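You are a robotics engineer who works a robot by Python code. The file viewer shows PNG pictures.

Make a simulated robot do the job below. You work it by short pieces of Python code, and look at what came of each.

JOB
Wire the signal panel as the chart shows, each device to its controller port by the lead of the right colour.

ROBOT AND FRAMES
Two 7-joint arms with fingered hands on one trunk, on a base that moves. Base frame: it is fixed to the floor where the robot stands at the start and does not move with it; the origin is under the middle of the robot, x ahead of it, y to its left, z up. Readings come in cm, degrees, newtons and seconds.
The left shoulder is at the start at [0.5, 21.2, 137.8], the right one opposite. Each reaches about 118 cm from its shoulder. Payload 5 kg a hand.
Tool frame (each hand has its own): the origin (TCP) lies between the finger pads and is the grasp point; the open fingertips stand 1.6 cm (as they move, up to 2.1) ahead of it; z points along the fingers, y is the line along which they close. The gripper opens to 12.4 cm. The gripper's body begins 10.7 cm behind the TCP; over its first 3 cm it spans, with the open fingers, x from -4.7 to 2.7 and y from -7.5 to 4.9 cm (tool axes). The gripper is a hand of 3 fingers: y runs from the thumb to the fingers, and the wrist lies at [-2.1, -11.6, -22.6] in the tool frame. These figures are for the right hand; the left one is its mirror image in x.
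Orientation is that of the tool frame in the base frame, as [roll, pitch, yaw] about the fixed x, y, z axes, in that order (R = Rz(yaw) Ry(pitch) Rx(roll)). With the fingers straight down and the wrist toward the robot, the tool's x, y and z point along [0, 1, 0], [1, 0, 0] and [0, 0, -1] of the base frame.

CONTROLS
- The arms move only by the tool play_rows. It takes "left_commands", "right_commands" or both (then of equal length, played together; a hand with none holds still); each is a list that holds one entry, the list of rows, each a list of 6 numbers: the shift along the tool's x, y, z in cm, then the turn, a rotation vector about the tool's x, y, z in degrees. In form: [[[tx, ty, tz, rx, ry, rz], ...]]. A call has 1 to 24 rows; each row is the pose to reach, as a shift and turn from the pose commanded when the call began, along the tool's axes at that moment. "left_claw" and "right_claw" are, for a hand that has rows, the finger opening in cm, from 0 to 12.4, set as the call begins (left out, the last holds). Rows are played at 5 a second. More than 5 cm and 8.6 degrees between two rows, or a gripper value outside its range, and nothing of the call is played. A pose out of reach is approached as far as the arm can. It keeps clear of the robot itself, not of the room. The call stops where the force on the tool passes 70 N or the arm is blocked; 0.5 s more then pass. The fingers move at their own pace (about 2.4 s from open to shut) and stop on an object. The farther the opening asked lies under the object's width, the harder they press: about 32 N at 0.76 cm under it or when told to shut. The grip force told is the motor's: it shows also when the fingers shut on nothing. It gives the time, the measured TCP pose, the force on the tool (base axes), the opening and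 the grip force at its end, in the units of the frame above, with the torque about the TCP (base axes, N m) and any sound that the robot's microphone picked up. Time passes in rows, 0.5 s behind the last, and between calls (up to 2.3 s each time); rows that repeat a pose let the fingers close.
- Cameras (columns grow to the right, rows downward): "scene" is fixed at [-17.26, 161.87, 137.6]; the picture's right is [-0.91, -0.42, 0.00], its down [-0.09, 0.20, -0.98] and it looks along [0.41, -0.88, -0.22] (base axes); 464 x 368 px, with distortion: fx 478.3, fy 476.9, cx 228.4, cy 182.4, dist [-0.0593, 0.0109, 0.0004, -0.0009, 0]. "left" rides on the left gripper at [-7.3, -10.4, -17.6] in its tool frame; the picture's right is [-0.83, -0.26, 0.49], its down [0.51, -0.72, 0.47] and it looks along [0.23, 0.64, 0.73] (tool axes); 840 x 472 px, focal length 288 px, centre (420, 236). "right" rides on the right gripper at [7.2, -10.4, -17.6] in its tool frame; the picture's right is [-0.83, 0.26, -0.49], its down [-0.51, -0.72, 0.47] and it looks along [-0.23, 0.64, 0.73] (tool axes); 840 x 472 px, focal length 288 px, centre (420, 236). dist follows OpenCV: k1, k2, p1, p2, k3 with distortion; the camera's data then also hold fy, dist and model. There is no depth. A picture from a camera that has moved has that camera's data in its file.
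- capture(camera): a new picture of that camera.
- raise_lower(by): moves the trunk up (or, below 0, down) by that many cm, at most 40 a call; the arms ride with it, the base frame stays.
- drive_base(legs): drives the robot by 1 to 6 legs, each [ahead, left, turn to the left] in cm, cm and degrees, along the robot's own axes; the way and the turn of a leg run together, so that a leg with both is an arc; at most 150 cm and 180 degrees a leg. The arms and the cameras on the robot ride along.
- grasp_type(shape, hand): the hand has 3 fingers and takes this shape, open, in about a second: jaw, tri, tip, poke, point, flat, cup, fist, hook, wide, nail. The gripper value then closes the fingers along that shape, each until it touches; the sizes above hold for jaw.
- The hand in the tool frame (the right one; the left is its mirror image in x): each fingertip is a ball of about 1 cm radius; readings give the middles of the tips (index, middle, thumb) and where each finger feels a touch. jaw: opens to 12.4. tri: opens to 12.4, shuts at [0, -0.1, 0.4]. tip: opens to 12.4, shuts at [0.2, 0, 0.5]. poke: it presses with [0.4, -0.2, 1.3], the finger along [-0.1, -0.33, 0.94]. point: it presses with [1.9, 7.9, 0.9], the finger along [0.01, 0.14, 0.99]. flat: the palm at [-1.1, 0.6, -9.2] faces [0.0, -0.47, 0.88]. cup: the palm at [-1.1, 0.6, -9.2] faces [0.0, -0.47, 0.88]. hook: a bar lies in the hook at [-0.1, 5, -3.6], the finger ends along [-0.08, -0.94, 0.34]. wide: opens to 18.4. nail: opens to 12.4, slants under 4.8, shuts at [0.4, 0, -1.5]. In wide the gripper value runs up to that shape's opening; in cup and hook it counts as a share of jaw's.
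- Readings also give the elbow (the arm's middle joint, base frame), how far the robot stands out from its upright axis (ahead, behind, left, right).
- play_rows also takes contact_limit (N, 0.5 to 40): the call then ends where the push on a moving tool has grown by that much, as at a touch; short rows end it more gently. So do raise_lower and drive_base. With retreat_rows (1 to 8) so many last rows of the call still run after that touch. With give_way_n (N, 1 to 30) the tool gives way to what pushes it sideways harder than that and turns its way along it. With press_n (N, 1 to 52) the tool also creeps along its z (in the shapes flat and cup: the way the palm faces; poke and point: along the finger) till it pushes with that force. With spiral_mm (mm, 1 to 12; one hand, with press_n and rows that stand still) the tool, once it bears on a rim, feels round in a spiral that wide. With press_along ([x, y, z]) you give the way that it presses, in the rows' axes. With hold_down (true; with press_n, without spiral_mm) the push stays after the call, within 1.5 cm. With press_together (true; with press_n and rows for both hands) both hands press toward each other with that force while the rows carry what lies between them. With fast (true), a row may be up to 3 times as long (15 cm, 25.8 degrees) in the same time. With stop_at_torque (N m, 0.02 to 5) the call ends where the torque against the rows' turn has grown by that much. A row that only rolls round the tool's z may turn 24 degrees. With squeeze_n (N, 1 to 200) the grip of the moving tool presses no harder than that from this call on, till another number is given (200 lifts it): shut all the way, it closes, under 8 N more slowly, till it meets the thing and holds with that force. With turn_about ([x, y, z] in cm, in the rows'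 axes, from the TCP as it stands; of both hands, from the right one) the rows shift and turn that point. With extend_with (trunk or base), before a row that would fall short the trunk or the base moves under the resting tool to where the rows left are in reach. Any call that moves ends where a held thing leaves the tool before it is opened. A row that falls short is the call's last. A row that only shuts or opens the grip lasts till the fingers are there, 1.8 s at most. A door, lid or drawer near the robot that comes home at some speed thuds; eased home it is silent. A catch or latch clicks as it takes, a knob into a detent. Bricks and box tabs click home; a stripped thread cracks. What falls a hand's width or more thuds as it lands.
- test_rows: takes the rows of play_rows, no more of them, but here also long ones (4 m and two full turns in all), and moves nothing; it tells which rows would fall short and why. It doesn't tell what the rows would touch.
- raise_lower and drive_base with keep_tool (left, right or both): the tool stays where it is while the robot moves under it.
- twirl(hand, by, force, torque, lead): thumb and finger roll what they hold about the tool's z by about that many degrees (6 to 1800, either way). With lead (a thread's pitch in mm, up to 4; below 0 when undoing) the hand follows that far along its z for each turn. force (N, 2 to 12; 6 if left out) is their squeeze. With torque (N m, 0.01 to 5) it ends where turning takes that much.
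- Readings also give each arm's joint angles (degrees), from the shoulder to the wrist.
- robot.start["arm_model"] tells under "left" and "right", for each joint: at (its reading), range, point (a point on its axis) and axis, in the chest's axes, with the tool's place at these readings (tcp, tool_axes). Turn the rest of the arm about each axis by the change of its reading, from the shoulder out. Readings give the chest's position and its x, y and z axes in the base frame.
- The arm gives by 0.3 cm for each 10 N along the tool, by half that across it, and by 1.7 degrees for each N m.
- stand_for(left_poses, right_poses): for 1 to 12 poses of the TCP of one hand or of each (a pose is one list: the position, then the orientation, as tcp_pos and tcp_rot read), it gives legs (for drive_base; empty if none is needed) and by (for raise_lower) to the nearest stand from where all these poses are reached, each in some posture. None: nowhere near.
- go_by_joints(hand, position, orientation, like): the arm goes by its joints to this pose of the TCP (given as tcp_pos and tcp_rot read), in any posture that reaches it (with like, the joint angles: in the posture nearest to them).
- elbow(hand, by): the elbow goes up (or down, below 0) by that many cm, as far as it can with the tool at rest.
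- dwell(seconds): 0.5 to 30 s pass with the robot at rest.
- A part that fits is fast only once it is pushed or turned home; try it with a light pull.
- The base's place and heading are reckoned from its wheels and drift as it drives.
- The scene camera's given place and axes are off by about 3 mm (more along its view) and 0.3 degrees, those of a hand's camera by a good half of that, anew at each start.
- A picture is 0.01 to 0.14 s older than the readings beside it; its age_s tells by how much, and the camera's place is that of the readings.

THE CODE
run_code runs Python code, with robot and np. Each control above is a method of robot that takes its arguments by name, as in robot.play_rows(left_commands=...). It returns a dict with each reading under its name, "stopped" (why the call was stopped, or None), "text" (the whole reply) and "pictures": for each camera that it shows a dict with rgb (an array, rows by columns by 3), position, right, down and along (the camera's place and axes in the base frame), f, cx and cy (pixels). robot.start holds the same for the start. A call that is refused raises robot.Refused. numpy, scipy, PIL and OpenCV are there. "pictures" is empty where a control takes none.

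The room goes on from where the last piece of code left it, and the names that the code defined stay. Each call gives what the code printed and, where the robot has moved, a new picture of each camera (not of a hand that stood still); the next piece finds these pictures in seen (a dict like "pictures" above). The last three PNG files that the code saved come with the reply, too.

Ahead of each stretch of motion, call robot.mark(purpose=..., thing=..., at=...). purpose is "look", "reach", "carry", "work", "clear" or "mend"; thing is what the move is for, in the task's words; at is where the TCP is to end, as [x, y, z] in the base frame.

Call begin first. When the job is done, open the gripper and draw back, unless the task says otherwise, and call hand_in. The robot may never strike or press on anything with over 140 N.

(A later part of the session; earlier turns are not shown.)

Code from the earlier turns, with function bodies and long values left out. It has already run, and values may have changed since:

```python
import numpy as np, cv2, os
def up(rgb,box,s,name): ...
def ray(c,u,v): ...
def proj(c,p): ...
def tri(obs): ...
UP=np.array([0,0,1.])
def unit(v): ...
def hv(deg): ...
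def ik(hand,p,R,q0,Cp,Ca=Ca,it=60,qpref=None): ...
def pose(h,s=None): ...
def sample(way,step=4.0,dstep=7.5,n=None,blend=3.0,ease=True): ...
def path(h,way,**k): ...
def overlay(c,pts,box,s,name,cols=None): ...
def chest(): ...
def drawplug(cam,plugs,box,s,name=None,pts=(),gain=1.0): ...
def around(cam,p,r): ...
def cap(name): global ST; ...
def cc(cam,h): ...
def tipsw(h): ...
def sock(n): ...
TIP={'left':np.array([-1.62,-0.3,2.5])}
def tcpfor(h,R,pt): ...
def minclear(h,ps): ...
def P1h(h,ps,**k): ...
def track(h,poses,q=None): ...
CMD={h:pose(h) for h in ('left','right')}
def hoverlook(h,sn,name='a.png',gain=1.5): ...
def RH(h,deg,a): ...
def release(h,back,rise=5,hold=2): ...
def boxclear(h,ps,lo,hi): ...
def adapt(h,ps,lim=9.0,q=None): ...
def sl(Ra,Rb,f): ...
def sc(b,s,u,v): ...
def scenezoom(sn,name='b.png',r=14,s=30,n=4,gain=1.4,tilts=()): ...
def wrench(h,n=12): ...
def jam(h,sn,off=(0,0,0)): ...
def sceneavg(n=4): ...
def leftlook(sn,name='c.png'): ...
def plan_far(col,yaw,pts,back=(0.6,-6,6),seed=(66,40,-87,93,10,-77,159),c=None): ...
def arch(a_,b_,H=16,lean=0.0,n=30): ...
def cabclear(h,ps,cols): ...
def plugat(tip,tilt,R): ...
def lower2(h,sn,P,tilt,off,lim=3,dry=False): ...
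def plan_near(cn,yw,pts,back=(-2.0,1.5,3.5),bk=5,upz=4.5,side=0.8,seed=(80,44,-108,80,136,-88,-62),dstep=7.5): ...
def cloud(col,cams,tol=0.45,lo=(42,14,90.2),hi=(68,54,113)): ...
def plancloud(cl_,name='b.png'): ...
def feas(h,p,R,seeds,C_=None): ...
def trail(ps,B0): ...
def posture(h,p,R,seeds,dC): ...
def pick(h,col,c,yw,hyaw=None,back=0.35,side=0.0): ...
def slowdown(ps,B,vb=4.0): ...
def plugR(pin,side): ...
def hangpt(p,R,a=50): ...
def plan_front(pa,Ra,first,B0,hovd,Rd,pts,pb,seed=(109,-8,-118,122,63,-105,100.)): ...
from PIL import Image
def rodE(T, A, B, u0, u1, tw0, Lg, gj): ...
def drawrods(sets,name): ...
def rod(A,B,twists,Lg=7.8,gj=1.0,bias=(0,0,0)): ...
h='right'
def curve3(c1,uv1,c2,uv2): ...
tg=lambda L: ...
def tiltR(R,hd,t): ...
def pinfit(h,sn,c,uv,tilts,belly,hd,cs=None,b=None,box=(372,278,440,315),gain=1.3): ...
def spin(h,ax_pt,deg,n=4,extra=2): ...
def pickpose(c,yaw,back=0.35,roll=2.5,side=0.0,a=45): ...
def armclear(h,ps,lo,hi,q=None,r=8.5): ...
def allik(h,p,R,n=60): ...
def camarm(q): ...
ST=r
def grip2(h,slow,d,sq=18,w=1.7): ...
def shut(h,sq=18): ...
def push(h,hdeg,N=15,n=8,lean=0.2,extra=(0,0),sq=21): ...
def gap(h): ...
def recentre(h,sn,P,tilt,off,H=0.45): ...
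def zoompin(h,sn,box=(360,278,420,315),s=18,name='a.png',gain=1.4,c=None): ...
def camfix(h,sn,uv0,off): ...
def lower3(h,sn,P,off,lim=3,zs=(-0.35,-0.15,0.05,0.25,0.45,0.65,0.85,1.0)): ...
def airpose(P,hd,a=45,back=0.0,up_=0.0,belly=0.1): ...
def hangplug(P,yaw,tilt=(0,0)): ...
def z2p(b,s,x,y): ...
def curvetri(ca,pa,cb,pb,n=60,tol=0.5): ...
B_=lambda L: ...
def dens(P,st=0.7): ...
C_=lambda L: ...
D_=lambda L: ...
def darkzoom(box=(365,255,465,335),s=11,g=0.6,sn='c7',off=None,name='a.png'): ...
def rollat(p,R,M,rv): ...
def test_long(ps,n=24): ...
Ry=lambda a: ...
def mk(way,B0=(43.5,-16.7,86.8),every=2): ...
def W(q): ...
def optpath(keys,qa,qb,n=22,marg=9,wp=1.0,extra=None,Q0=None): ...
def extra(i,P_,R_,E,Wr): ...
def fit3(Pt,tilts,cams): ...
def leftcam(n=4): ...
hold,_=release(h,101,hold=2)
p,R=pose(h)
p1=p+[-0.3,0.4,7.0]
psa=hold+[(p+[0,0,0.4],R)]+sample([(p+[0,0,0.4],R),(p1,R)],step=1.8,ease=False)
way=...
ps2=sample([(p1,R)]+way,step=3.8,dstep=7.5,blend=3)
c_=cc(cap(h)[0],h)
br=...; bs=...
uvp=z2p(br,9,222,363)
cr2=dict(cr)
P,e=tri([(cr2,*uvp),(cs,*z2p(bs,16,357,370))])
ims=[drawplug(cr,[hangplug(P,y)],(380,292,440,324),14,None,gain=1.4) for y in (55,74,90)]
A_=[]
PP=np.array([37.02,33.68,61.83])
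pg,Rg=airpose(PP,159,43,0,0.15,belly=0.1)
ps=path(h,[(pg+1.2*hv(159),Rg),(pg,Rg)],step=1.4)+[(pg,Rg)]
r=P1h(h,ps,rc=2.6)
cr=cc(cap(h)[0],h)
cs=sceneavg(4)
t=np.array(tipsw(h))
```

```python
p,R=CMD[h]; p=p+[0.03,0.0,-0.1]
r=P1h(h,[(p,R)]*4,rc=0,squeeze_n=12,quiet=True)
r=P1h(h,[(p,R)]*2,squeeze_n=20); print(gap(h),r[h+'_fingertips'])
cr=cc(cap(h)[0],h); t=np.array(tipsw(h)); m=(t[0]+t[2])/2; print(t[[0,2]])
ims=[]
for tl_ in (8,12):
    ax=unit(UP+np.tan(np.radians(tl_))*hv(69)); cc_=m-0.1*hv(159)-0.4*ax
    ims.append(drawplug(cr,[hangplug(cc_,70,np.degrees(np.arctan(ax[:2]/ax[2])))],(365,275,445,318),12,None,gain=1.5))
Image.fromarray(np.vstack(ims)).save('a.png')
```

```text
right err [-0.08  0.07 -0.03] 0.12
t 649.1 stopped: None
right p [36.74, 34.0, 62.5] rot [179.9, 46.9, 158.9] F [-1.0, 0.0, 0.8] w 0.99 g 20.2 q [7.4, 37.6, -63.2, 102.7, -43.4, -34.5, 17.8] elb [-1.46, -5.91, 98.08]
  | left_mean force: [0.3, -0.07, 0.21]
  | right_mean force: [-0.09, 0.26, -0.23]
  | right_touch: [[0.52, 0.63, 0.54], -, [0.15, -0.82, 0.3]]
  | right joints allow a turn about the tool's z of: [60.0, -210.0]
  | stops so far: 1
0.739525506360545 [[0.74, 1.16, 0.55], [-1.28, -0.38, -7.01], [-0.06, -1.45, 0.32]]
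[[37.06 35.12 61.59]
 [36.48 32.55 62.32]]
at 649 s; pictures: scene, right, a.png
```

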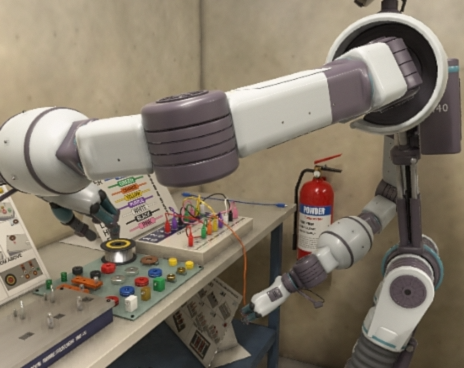

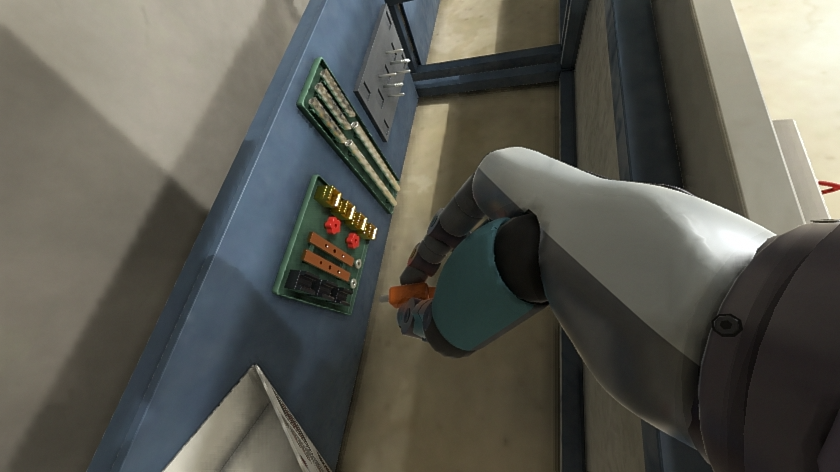

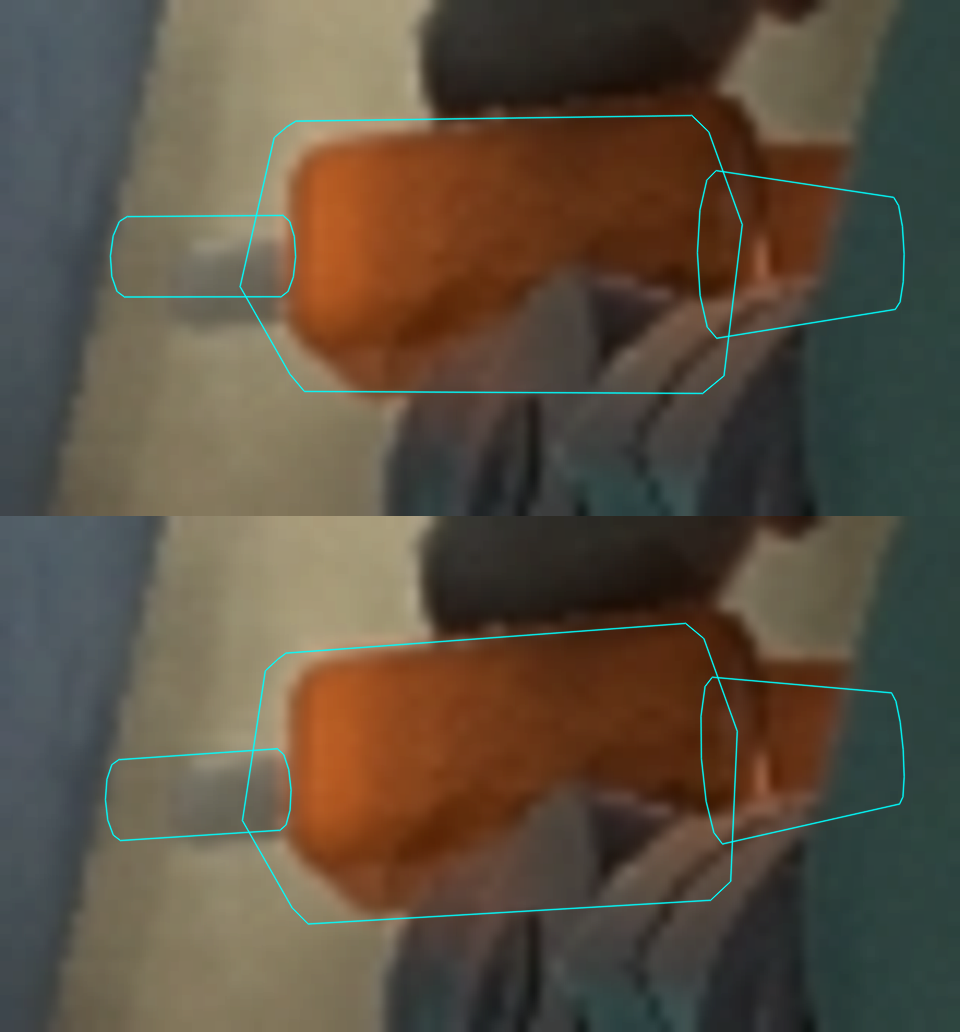

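```python
p,R=pose(h); ax=unit(UP+np.tan(np.radians(15))*hv(69)); o,d=ray(cr,379.0,298.6); mm=m-0.1*hv(159)
x=np.linalg.lstsq(np.column_stack([d,ax]),mm-o,rcond=None)[0]; Pt=o+d*x[0]; TIP[h]=R.T@(Pt-p); AX=R.T@ax; print(TIP[h],x[1],Pt+ax*x[1]-mm)
Rc=tiltR(RH(h,102,43),102,17); print(Rc@AX)
hov=tcpfor(h,Rc,sock('c2')+[0,0,1.7]); C,A=chest(); qn=np.array(ST[h+'_joint angles'])
pa=np.array([33.0,35.5,68]); qa=track(h,sample([CMD[h],(pa,R)]))[-1]['q']
pb=hov+[-0.5,0.3,5]; qb,ok=ik(h,pb,Rc,np.array([22,-3,-45,98,-55,-88,10.]),C,A); print(ok,qb)
def extra(i,P_,R_,E,Wr): return 12*((R_@AX)[:2])
Q,T=optpath([pa,(32,38,85),(35,39.5,100),(44,39.5,105.5),(54,42,105),pb],qa,qb,n=16,marg=12,wp=1.0,extra=extra)
way=[W(q)[:2] for q in Q]
ps=adapt(h,sample([CMD[h]]+way+[(hov,Rc)],step=3.8,dstep=7.5,blend=1.5),12); tr=track(h,ps)
for i,t in enumerate(tr):
    if i%2==0 or not t['ok']: print(i,t['ok'],np.round(ps[i][0]),np.round(t['q']),round(t['dq']),'E',np.round(t['E']),'axis',np.round(ps[i][1]@AX,1))
print(len(ps),test_long(ps),minclear(h,ps),min(armclear(h,ps,(38.85,-20,82),(93,150,86.2))),min(boxclear(h,ps,(46.5,19,90),(50,51.3,97))),min(armclear(h,ps,(46.5,19,90),(50,51.3,97))))
```

```text
[ 2.04 -0.74  2.12] 2.4680299930020713 [-0.01  0.05 -0.01]
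[-0.03 -0.01  1.  ]
True [ 25.51  -6.24 -45.   101.84 -55.26 -88.23   9.69]
0 True [36. 34. 64.] [  7.  39. -64. 106. -42. -37.  16.] 3 E [-2. -7. 99.] axis [0.1 0.2 1. ]
2 True [33. 36. 70.] [  3.  39. -62. 115. -44. -44.  17.] 4 E [-5. -7. 99.] axis [0.1 0.2 1. ]
4 True [33. 37. 76.] [ -3.  35. -58. 121. -52. -53.  24.] 5 E [-9. -4. 97.] axis [0.1 0.  1. ]
6 True [32. 38. 83.] [ -6.  27. -56. 126. -59. -66.  22.] 7 E [-12.   2.  95.] axis [-0. -0.  1.]
8 True [33. 39. 90.] [ -6.  16. -55. 130. -64. -79.  14.] 6 E [-12.  10.  92.] axis [-0.  0.  1.]
10 True [35. 39. 98.] [ -2.   6. -53. 132. -67. -89.   5.] 5 E [-9. 19. 90.] axis [-0. -0.  1.]
12 True [ 40.  40. 103.] [  5.  -2. -49. 130. -68. -94.  -2.] 4 E [-2. 25. 90.] axis [-0. -0.  1.]
14 True [ 47.  40. 105.] [ 13.  -7. -44. 123. -65. -94.  -4.] 4 E [ 4. 29. 91.] axis [-0.  0.  1.]
16 True [ 54.  43. 104.] [ 19. -10. -41. 113. -62. -90.  -1.] 5 E [ 9. 31. 93.] axis [-0.  0.  1.]
18 True [ 59.  46. 100.] [ 21. -10. -40. 103. -60. -84.   6.] 5 E [11. 31. 94.] axis [-0. -0.  1.]
20 True [60. 47. 95.] [ 20.  -9. -41.  98. -60. -80.  12.] 2 E [10. 30. 93.] axis [-0. -0.  1.]
21 every row is in reach
right fingertips at the last pose, as now bent (base frame): [[61.5, 47.2, 94.1], [57.3, 50.5, 99.9], [58.9, 46.3, 94.0]] {'chart': (12.1, 6, 20), 'wall': (27.4, 11, 20), 'panel': (2.5, 0, 20), 'table': (2.9, 11, 5)} 9.9 1.7 6.0
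at 649 s; pictures: scene
```

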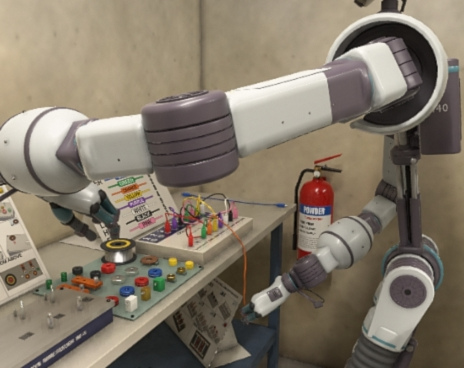

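```python
robot.mark(purpose='carry',thing='orange lead plug to controller port 2',at=[float(x) for x in hov])
r=P1h(h,ps); print(gap(h),r[h+'_fingertips'])
cam,c=hoverlook(h,'c2',gain=1.3); off=c['position']-cc(cam,h)['position']; cs=sceneavg(3); up(cs['rgb'],(140,170,270,270),7,'b.png'); cl=leftcam(); up(cl['rgb'],(300,350,440,472),6,'c.png')
```

```text
right err [ 0.1   0.19 -0.27] 0.37
t 654.4 stopped: None
right p [60.12, 46.84, 94.46] rot [156.3, 44.2, 84.9] F [0.6, 0.7, -0.4] w 0.85 g 19.7 q [29.6, 0.0, -52.3, 97.4, -49.1, -91.3, 20.0] elb [17.16, 23.35, 94.67]
  | right_touch: [[0.35, 0.7, 0.44], -, [0.11, -0.78, 0.28]]
  | right joints allow a turn about the tool's z of: [80.0, -220.0]
  | stops so far: 1
0.6797201346409292 [[0.28, 1.22, 0.48], [-1.36, -0.2, -7.12], [0.1, -1.45, 0.34]]
reloc [('c1', [-0.28, -0.2])] [ 0.18  0.24  0.04  0.01 -0.03  0.06] 0.049023546944397374
at 654 s; pictures: scene, right, a.png, b.png, c.png
```

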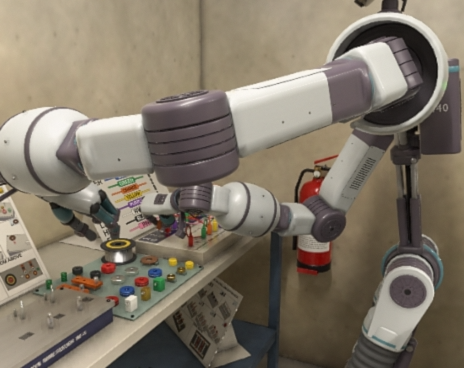

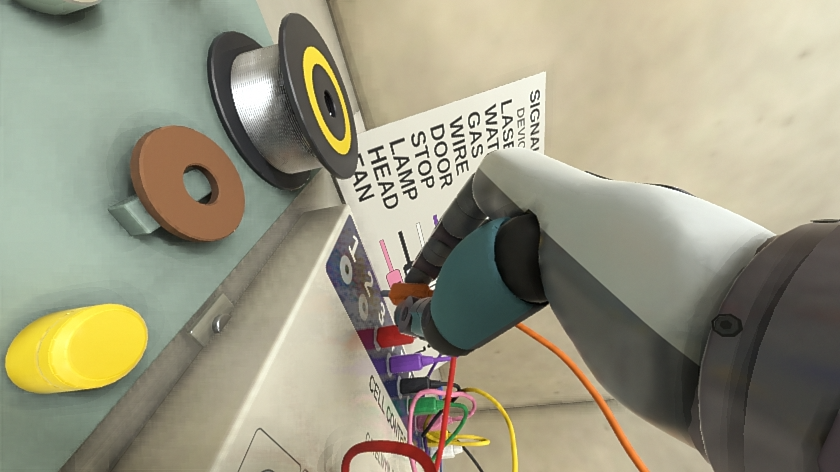

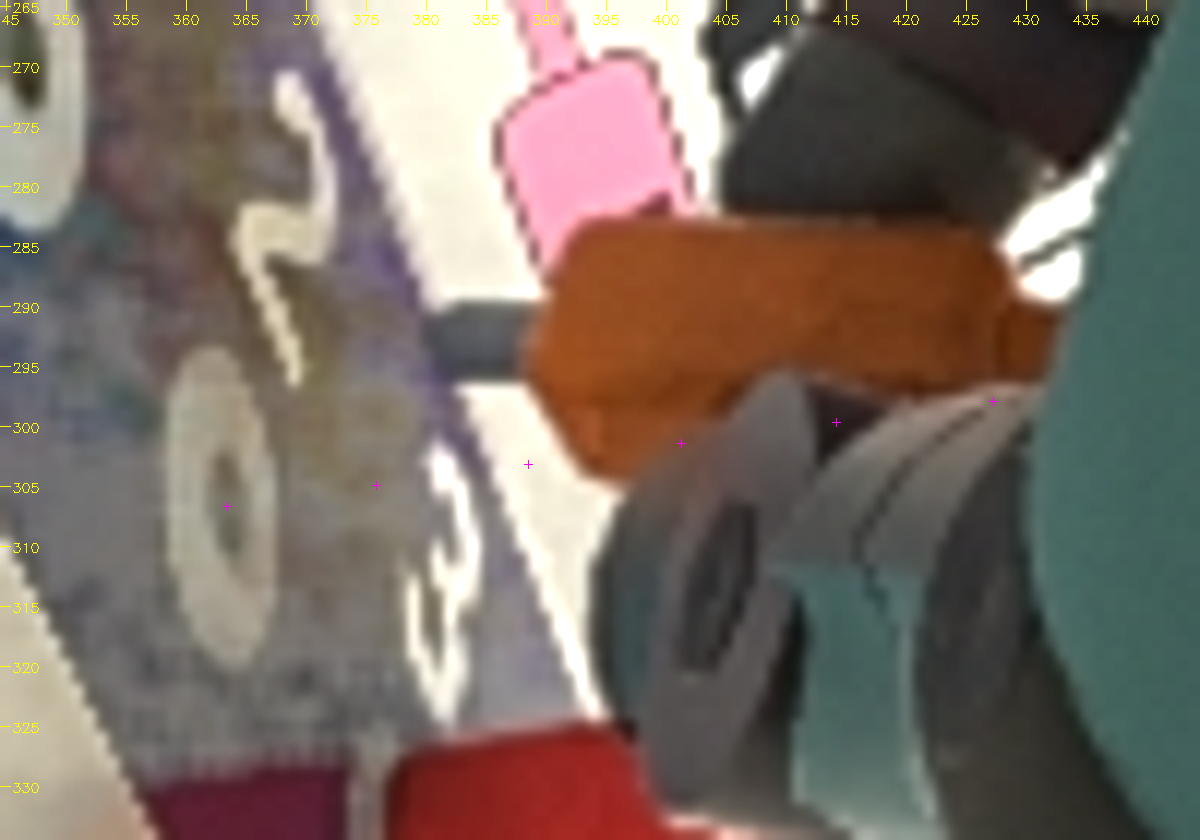

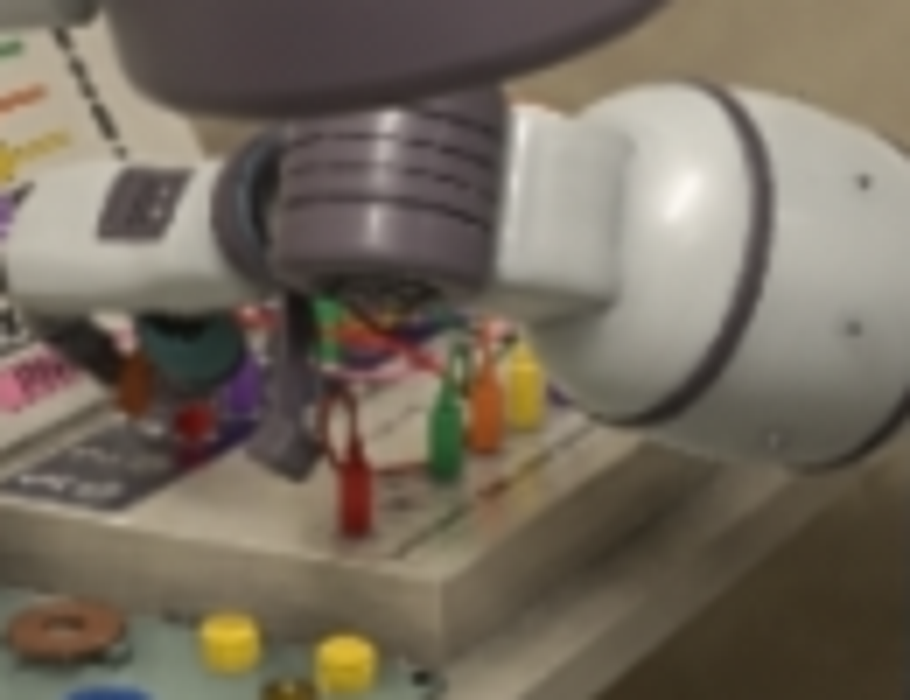

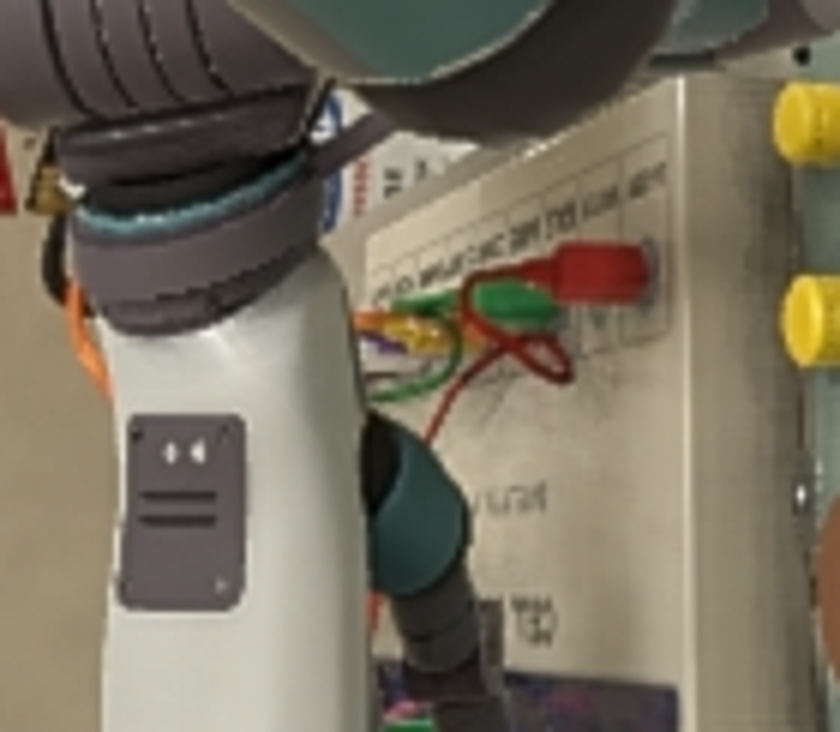

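```python
c=camfix(h,'c2',(363.3,306.5),off); cs,b=scenezoom('c2',n=8,r=16)
o_,off=pinfit(h,'c2',c,(379.6,292.8),[(-10,-2),(-7,-5),(-13,1)],[0.1,0.1,0.1],102,cs,b,box=(370,276,438,312),gain=1.4)
```

```text
(-10, -2) 0.1 pin [0.74 0.48 1.34] len 2.80 miss [0.08 0.08 0.02]
(-7, -5) 0.1 pin [0.59 0.62 1.4 ] len 2.72 miss [0.08 0.08 0.02]
(-13, 1) 0.1 pin [0.9  0.33 1.27] len 2.90 miss [0.07 0.07 0.02]
mid [0.15 0.4  4.08] off [0.19 0.25 0.05]
at 654 s; pictures: a.png, b.png
```

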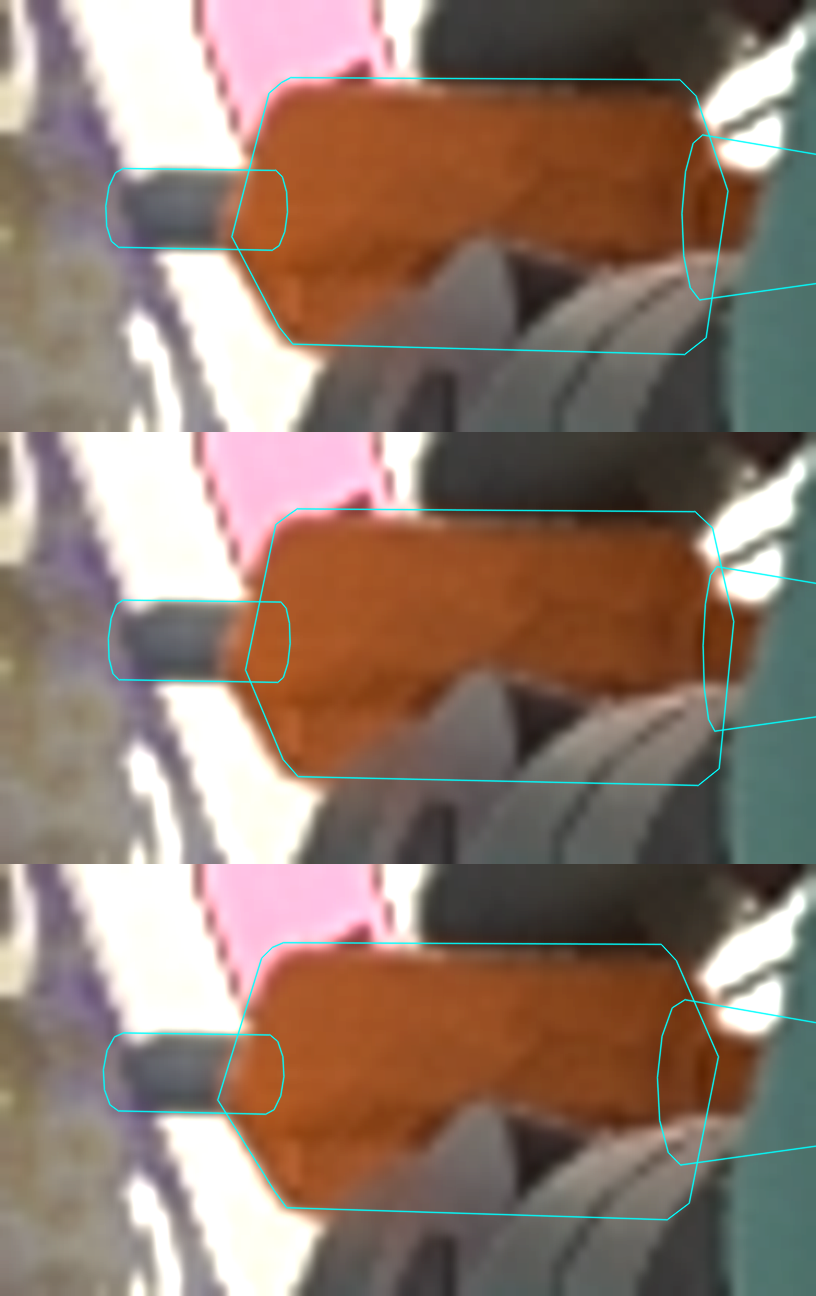

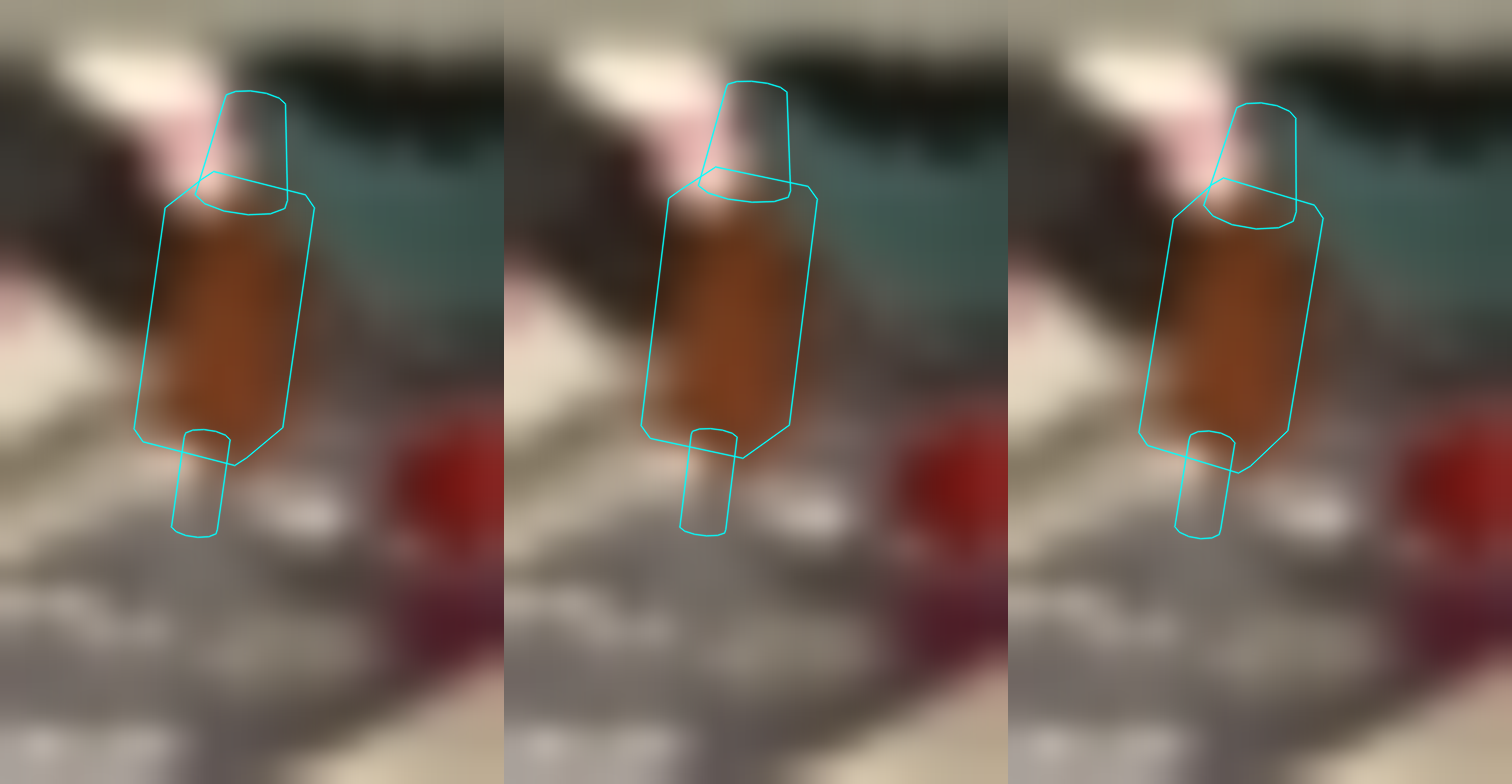

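```python
import inspect
h='right'
robot.mark(purpose='work',thing='orange lead, plug into port 2',at=[float(x) for x in pose(h)[0]-np.array([0.8,0.45,2.3])])
r=recentre(h,'c2',np.array([0.78,0.44,1.33]),(-7,-1),off,H=0.4)
print(r['text'])
cam,c=hoverlook(h,'c2','c.png')
off_new=c['position']-cc(cam,h)['position']; print(off_new)
zoompin(h,'c2',c=c)
cs,b=scenezoom('c2')
```

```text
every row is in reach {'chart': (11.4, 11, 1), 'wall': (27.1, 11, 1), 'panel': (1.5, 0, 0), 'table': (5.4, 0, 0)}
right err [0.03 0.02 0.05] 0.27
t 655.3 stopped: None
right p [59.76, 46.48, 93.64] rot [165.9, 45.2, 91.6] F [0.4, 0.0, 1.2] w 0.85 g 20.4 q [30.3, -0.8, -50.6, 96.8, -44.2, -94.0, 15.2] elb [17.62, 23.9, 95.35]
  | right_touch: [[0.32, 0.57, 0.42], -, [0.14, -0.73, 0.27]]
  | right joints allow a turn about the tool's z of: [80.0, -210.0]
  | stops so far: 1
time_s: 655.3
left_tcp_pos: [46.34, 88.67, 105.71]
left_tcp_rot: [168.4, -33.5, -72.7]
left_wrist_force: [0.9, -0.2, 0.0]
left_torque: [-0.03, 0.02, 0.04]
left_gripper_width: 3.49
left_finger_force: 0.0
left_shape: tip
left_fingertips: [[-0.12, 2.58, 0.49], [1.27, -0.41, -5.66], [-0.02, -2.65, 0.31]]
left_joint angles: [68.3, 69.3, -69.4, 80.4, 129.2, -114.8, -159.9]
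left_elbow: [15.14, 106.16, 129.87]
right_tcp_pos: [59.76, 46.48, 93.64]
right_tcp_rot: [165.9, 45.2, 91.6]
right_wrist_force: [0.4, 0.0, 1.2]
right_torque: [0.01, 0.01, -0.01]
right_gripper_width: 0.85
right_finger_force: 20.4
right_shape: tip
right_fingertips: [[0.28, 1.22, 0.48], [-1.36, -0.2, -7.12], [0.1, -1.45, 0.34]]
right_touch: [[0.32, 0.57, 0.42], -, [0.14, -0.73, 0.27]]
right_joint angles: [30.3, -0.8, -50.6, 96.8, -44.2, -94.0, 15.2]
right_elbow: [17.62, 23.9, 95.35]
right joints allow a turn about the tool's z of: [80.0, -210.0]
trunk travel left (down, up): [-56.5, -0.1]
robot x, y, heading: [-4.02, 41.54, -0.4]
stands out: [67.7, 26.0, 75.3, 29.0]
chest position: [-5.66, 41.71, 138.21]
chest axes: [[0.9936, -0.0054, -0.1124], [0.0054, 1.0, 0.0001], [0.1124, -0.0007, 0.9937]]
stops so far: 1
reloc [('c1', [-0.11, -0.36]), ('c2', [-0.12, -0.39])] [ 0.19  0.26 -0.05  0.03 -0.01  0.08] 0.08426445331014067
[ 0.19  0.26 -0.05]
at 656 s; pictures: scene, right, c.png, a.png, b.png
```

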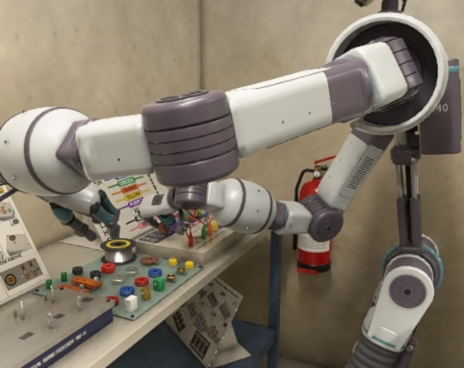

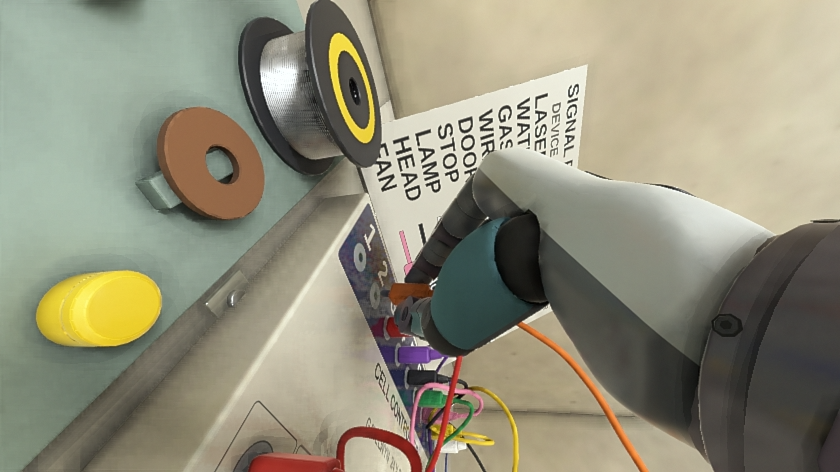

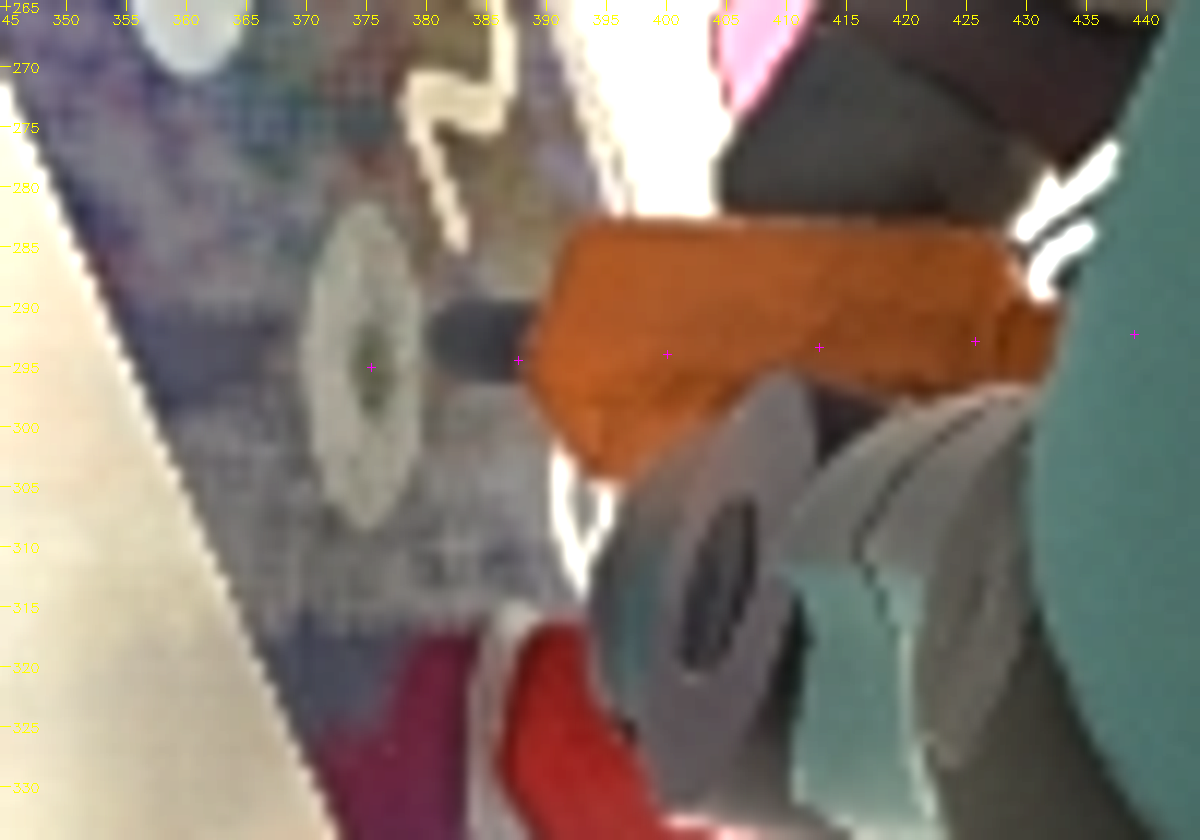

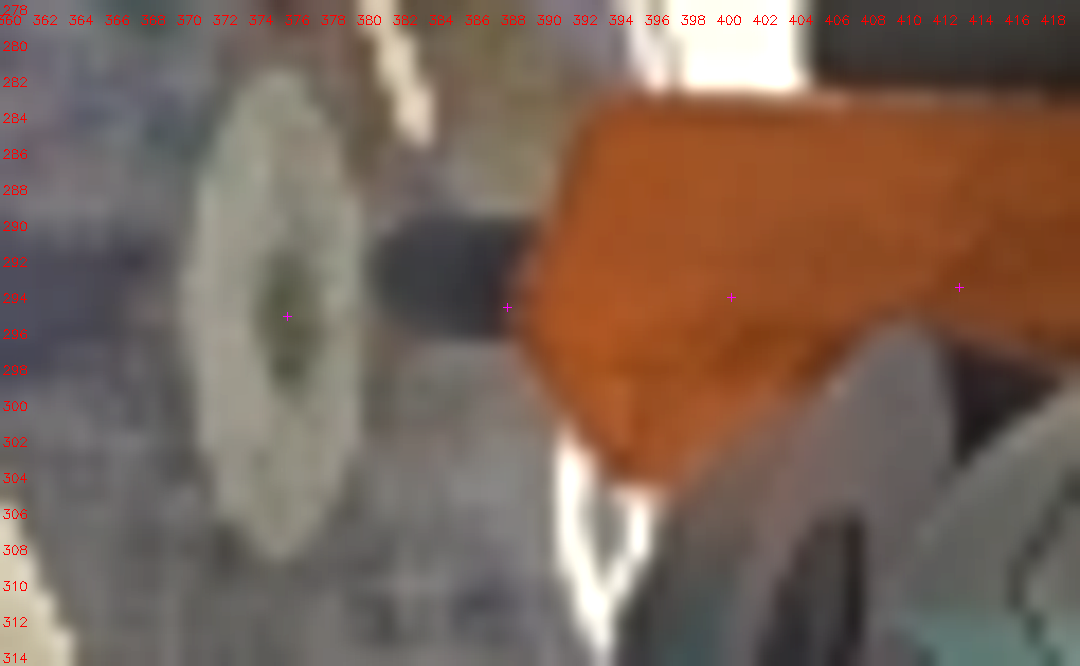

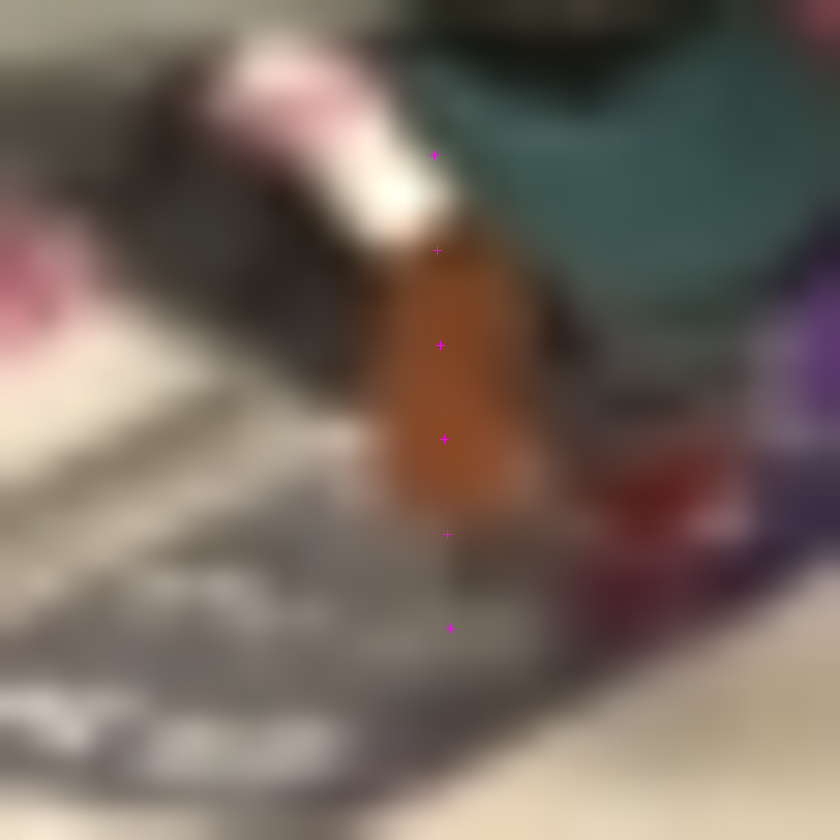

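```python
c=camfix(h,'c2',(374.9,294.9),off_new)
o_,off=pinfit(h,'c2',c,(380.0,292.7),[(-4,0),(-5,1),(-2,-1)],[0.1,0.1,0.1],102,cs,b)
```

```text
(-4, 0) 0.1 pin [0.11 0.1  0.42] len 2.77 miss [0.16 0.15 0.01]
(-5, 1) 0.1 pin [0.16 0.05 0.39] len 2.80 miss [0.16 0.15 0.01]
(-2, -1) 0.1 pin [0.04 0.17 0.46] len 2.72 miss [0.18 0.18 0.01]
mid [-0.26  0.04  3.17] off [ 0.19  0.25 -0.04]
at 656 s; pictures: a.png, b.png
```

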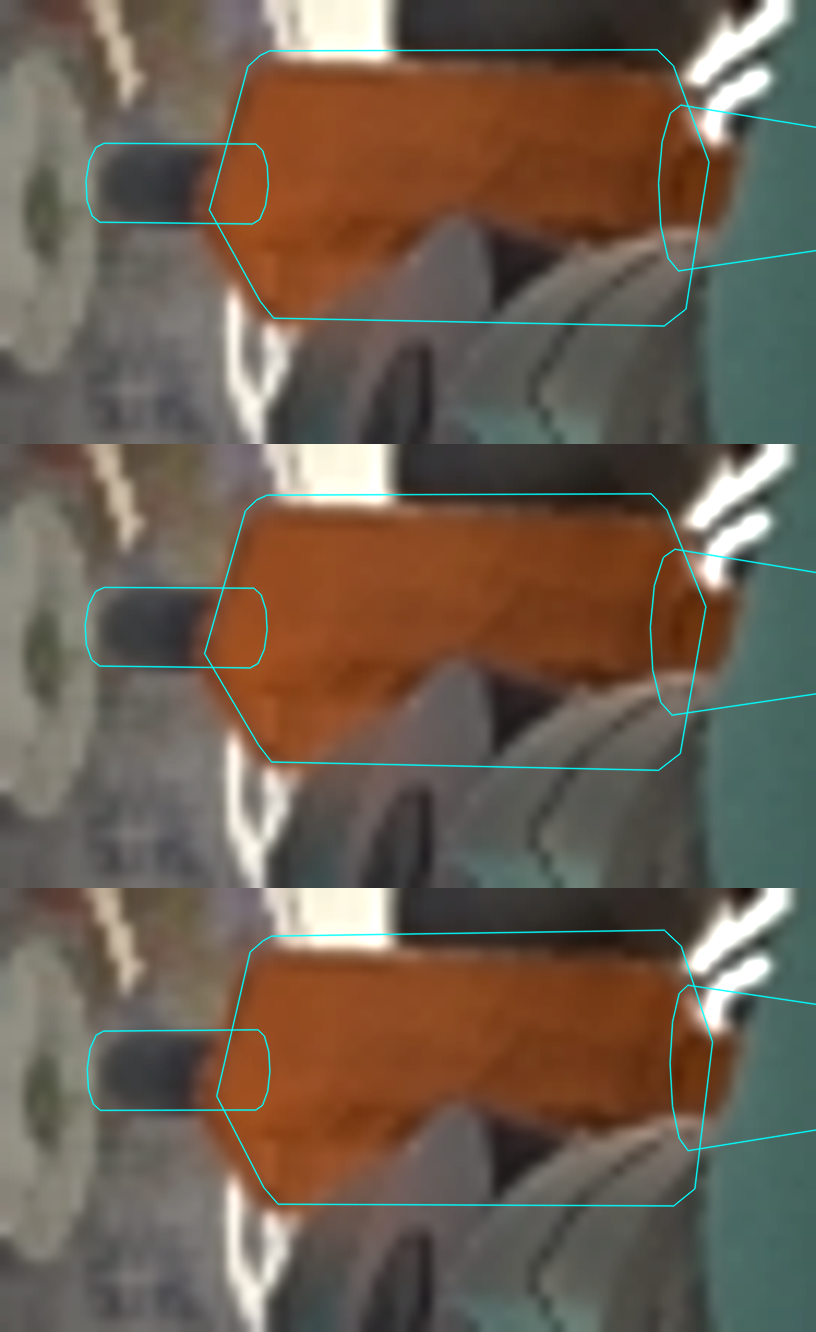

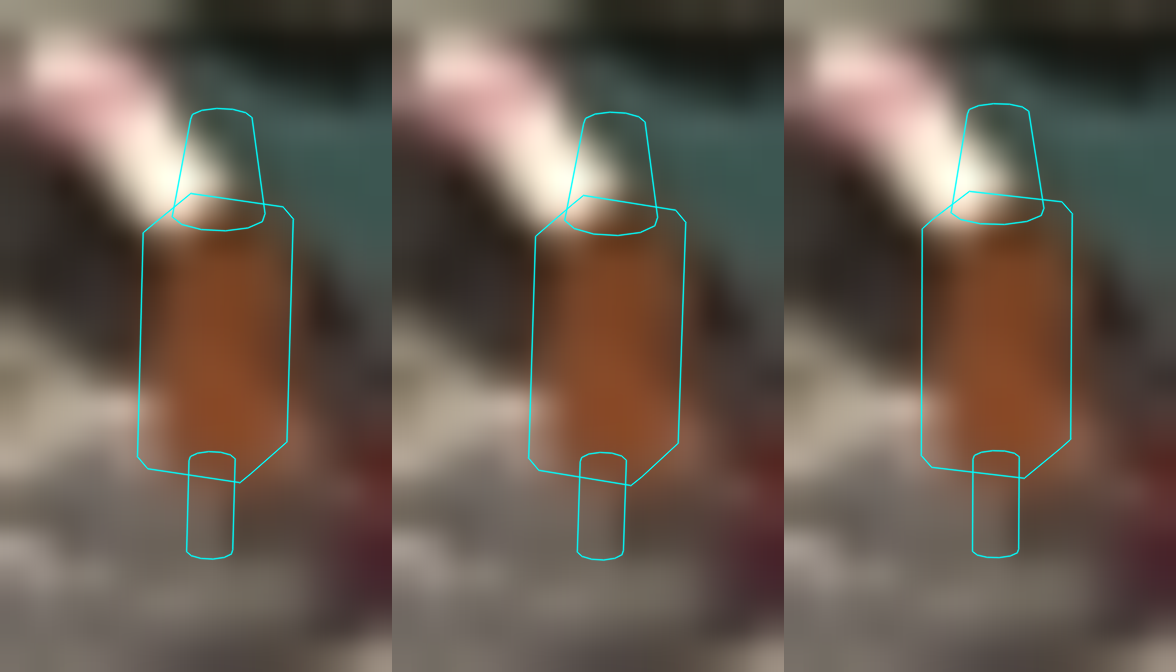

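```python
r=lower3(h,'c2',np.array([0.05,0.15,0.43]),off,lim=3.5)
jam(h,'c2',off)
zoompin(h,'c2',c=camfix(h,'c2',proj(dict(cc(cap(h)[0],h),position=cc(cap(h)[0],h)['position']+off),sock('c2')),off))
```

```text
right err [ 0.04 -0.01  0.96] 0.36
t 657.9 stopped: stopped in row 8 (right hand): the force on the tool changed by as much as was asked; the commanded pose now lies on the row's line, as far along as the tool got
right p [59.72, 46.3, 93.12] rot [165.7, 45.2, 91.5] F [0.7, 0.2, 0.1] w 0.85 g 19.8 q [30.0, -0.7, -50.5, 96.6, -44.3, -93.5, 15.5] elb [17.25, 23.65, 94.97]
  | right_touch: [[0.26, 0.66, 0.58], -, [0.01, -0.76, 0.32]]
  | right joints allow a turn about the tool's z of: [80.0, -210.0]
  | stops so far: 1
  | stopped in row 8 (right hand): the force on the tool changed by as much as was asked; the commanded pose now lies on the row's line, as far along as the tool got
depth [-0.02  0.03  0.09]
F [0.7 0.2 0.1] T [-3.  1.  1.] top pressed toward (N cm): [-3.3 -3.7]
at 658 s; pictures: scene, right, a.png
```

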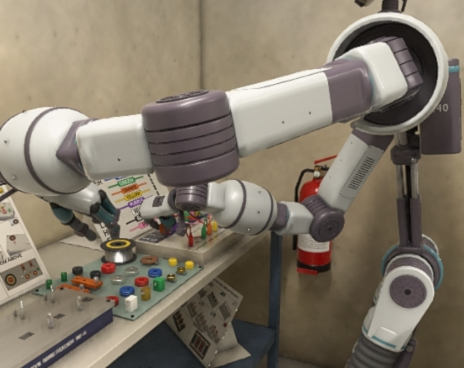

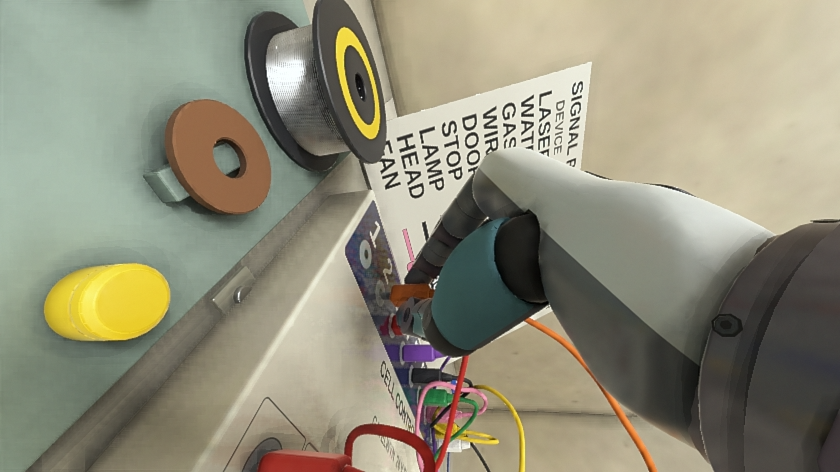

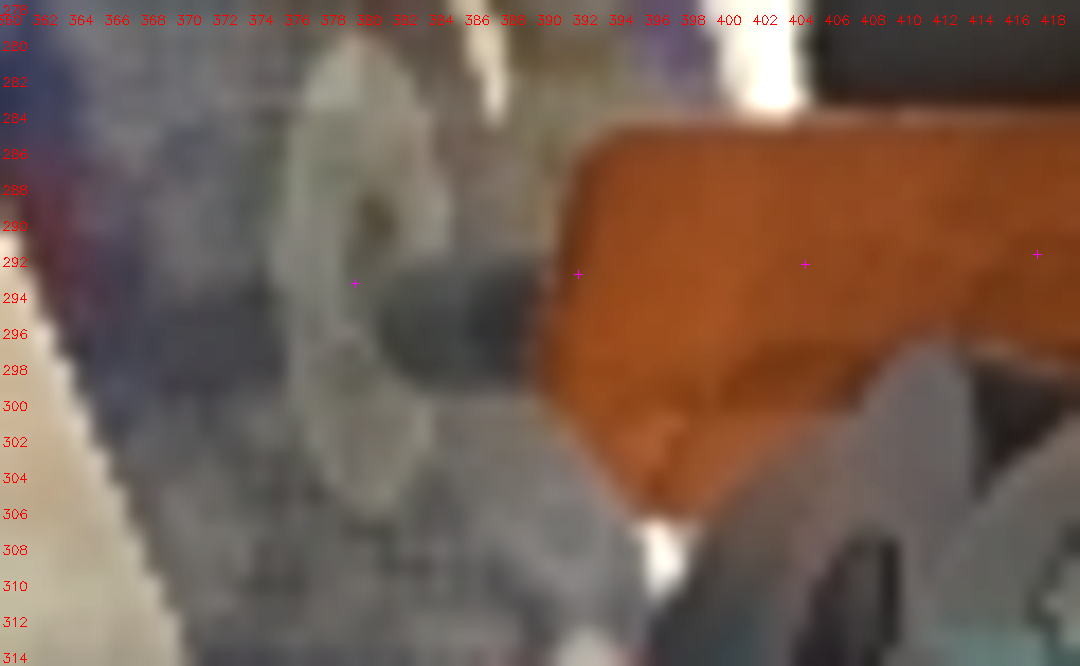

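```python
c=camfix(h,'c2',(379.7,292.9),off)
print(np.round(c['position']-sock('c2'),2),np.round(c['down'],2),np.round(c['right'],2))
o,d=ray(c,380.4,295.5); print(d)
for z in (-0.1,0,0.05,0.1,0.2): 
    t=(sock('c2')[2]+z-o[2])/d[2]; print(z,o+d*t-sock('c2'))
cs,b=scenezoom('c2',n=8)
cl=leftcam()
overlay(cl,[sock('c2')+[0,0,z] for z in range(5)]+[sock('c1'),sock('c3')],around(cl,sock('c2')+[0,0,1.5],22),20,'c.png')
o_,off2=pinfit(h,'c2',c,(380.4,295.5),[(-2,2),(0,2),(0,0)],[0.1,0.1,0.1],102,cs,b)
```

```text
[-15.09  14.86   8.25] [-0.57 -0.82 -0.08] [ 0.14 -0.19  0.97]
[ 0.66 -0.66 -0.36]
-0.1 [ 0.14 -0.42 -0.1 ]
0 [-0.04 -0.24  0.  ]
0.05 [-0.13 -0.15  0.05]
0.1 [-0.22 -0.06  0.1 ]
0.2 [-0.41  0.12  0.2 ]
(-2, 2) 0.1 pin [-0.06 -0.23  0.01] len 2.66 miss [0.19 0.19 0.  ]
(0, 2) 0.1 pin [-0.1  -0.18  0.04] len 2.63 miss [ 0.23  0.24 -0.01]
(0, 0) 0.1 pin [-0.15 -0.13  0.06] len 2.61 miss [0.19 0.19 0.  ]
mid [-0.36 -0.22  2.67] off [ 0.16  0.23 -0.08]
at 658 s; pictures: c.png, a.png, b.png
```

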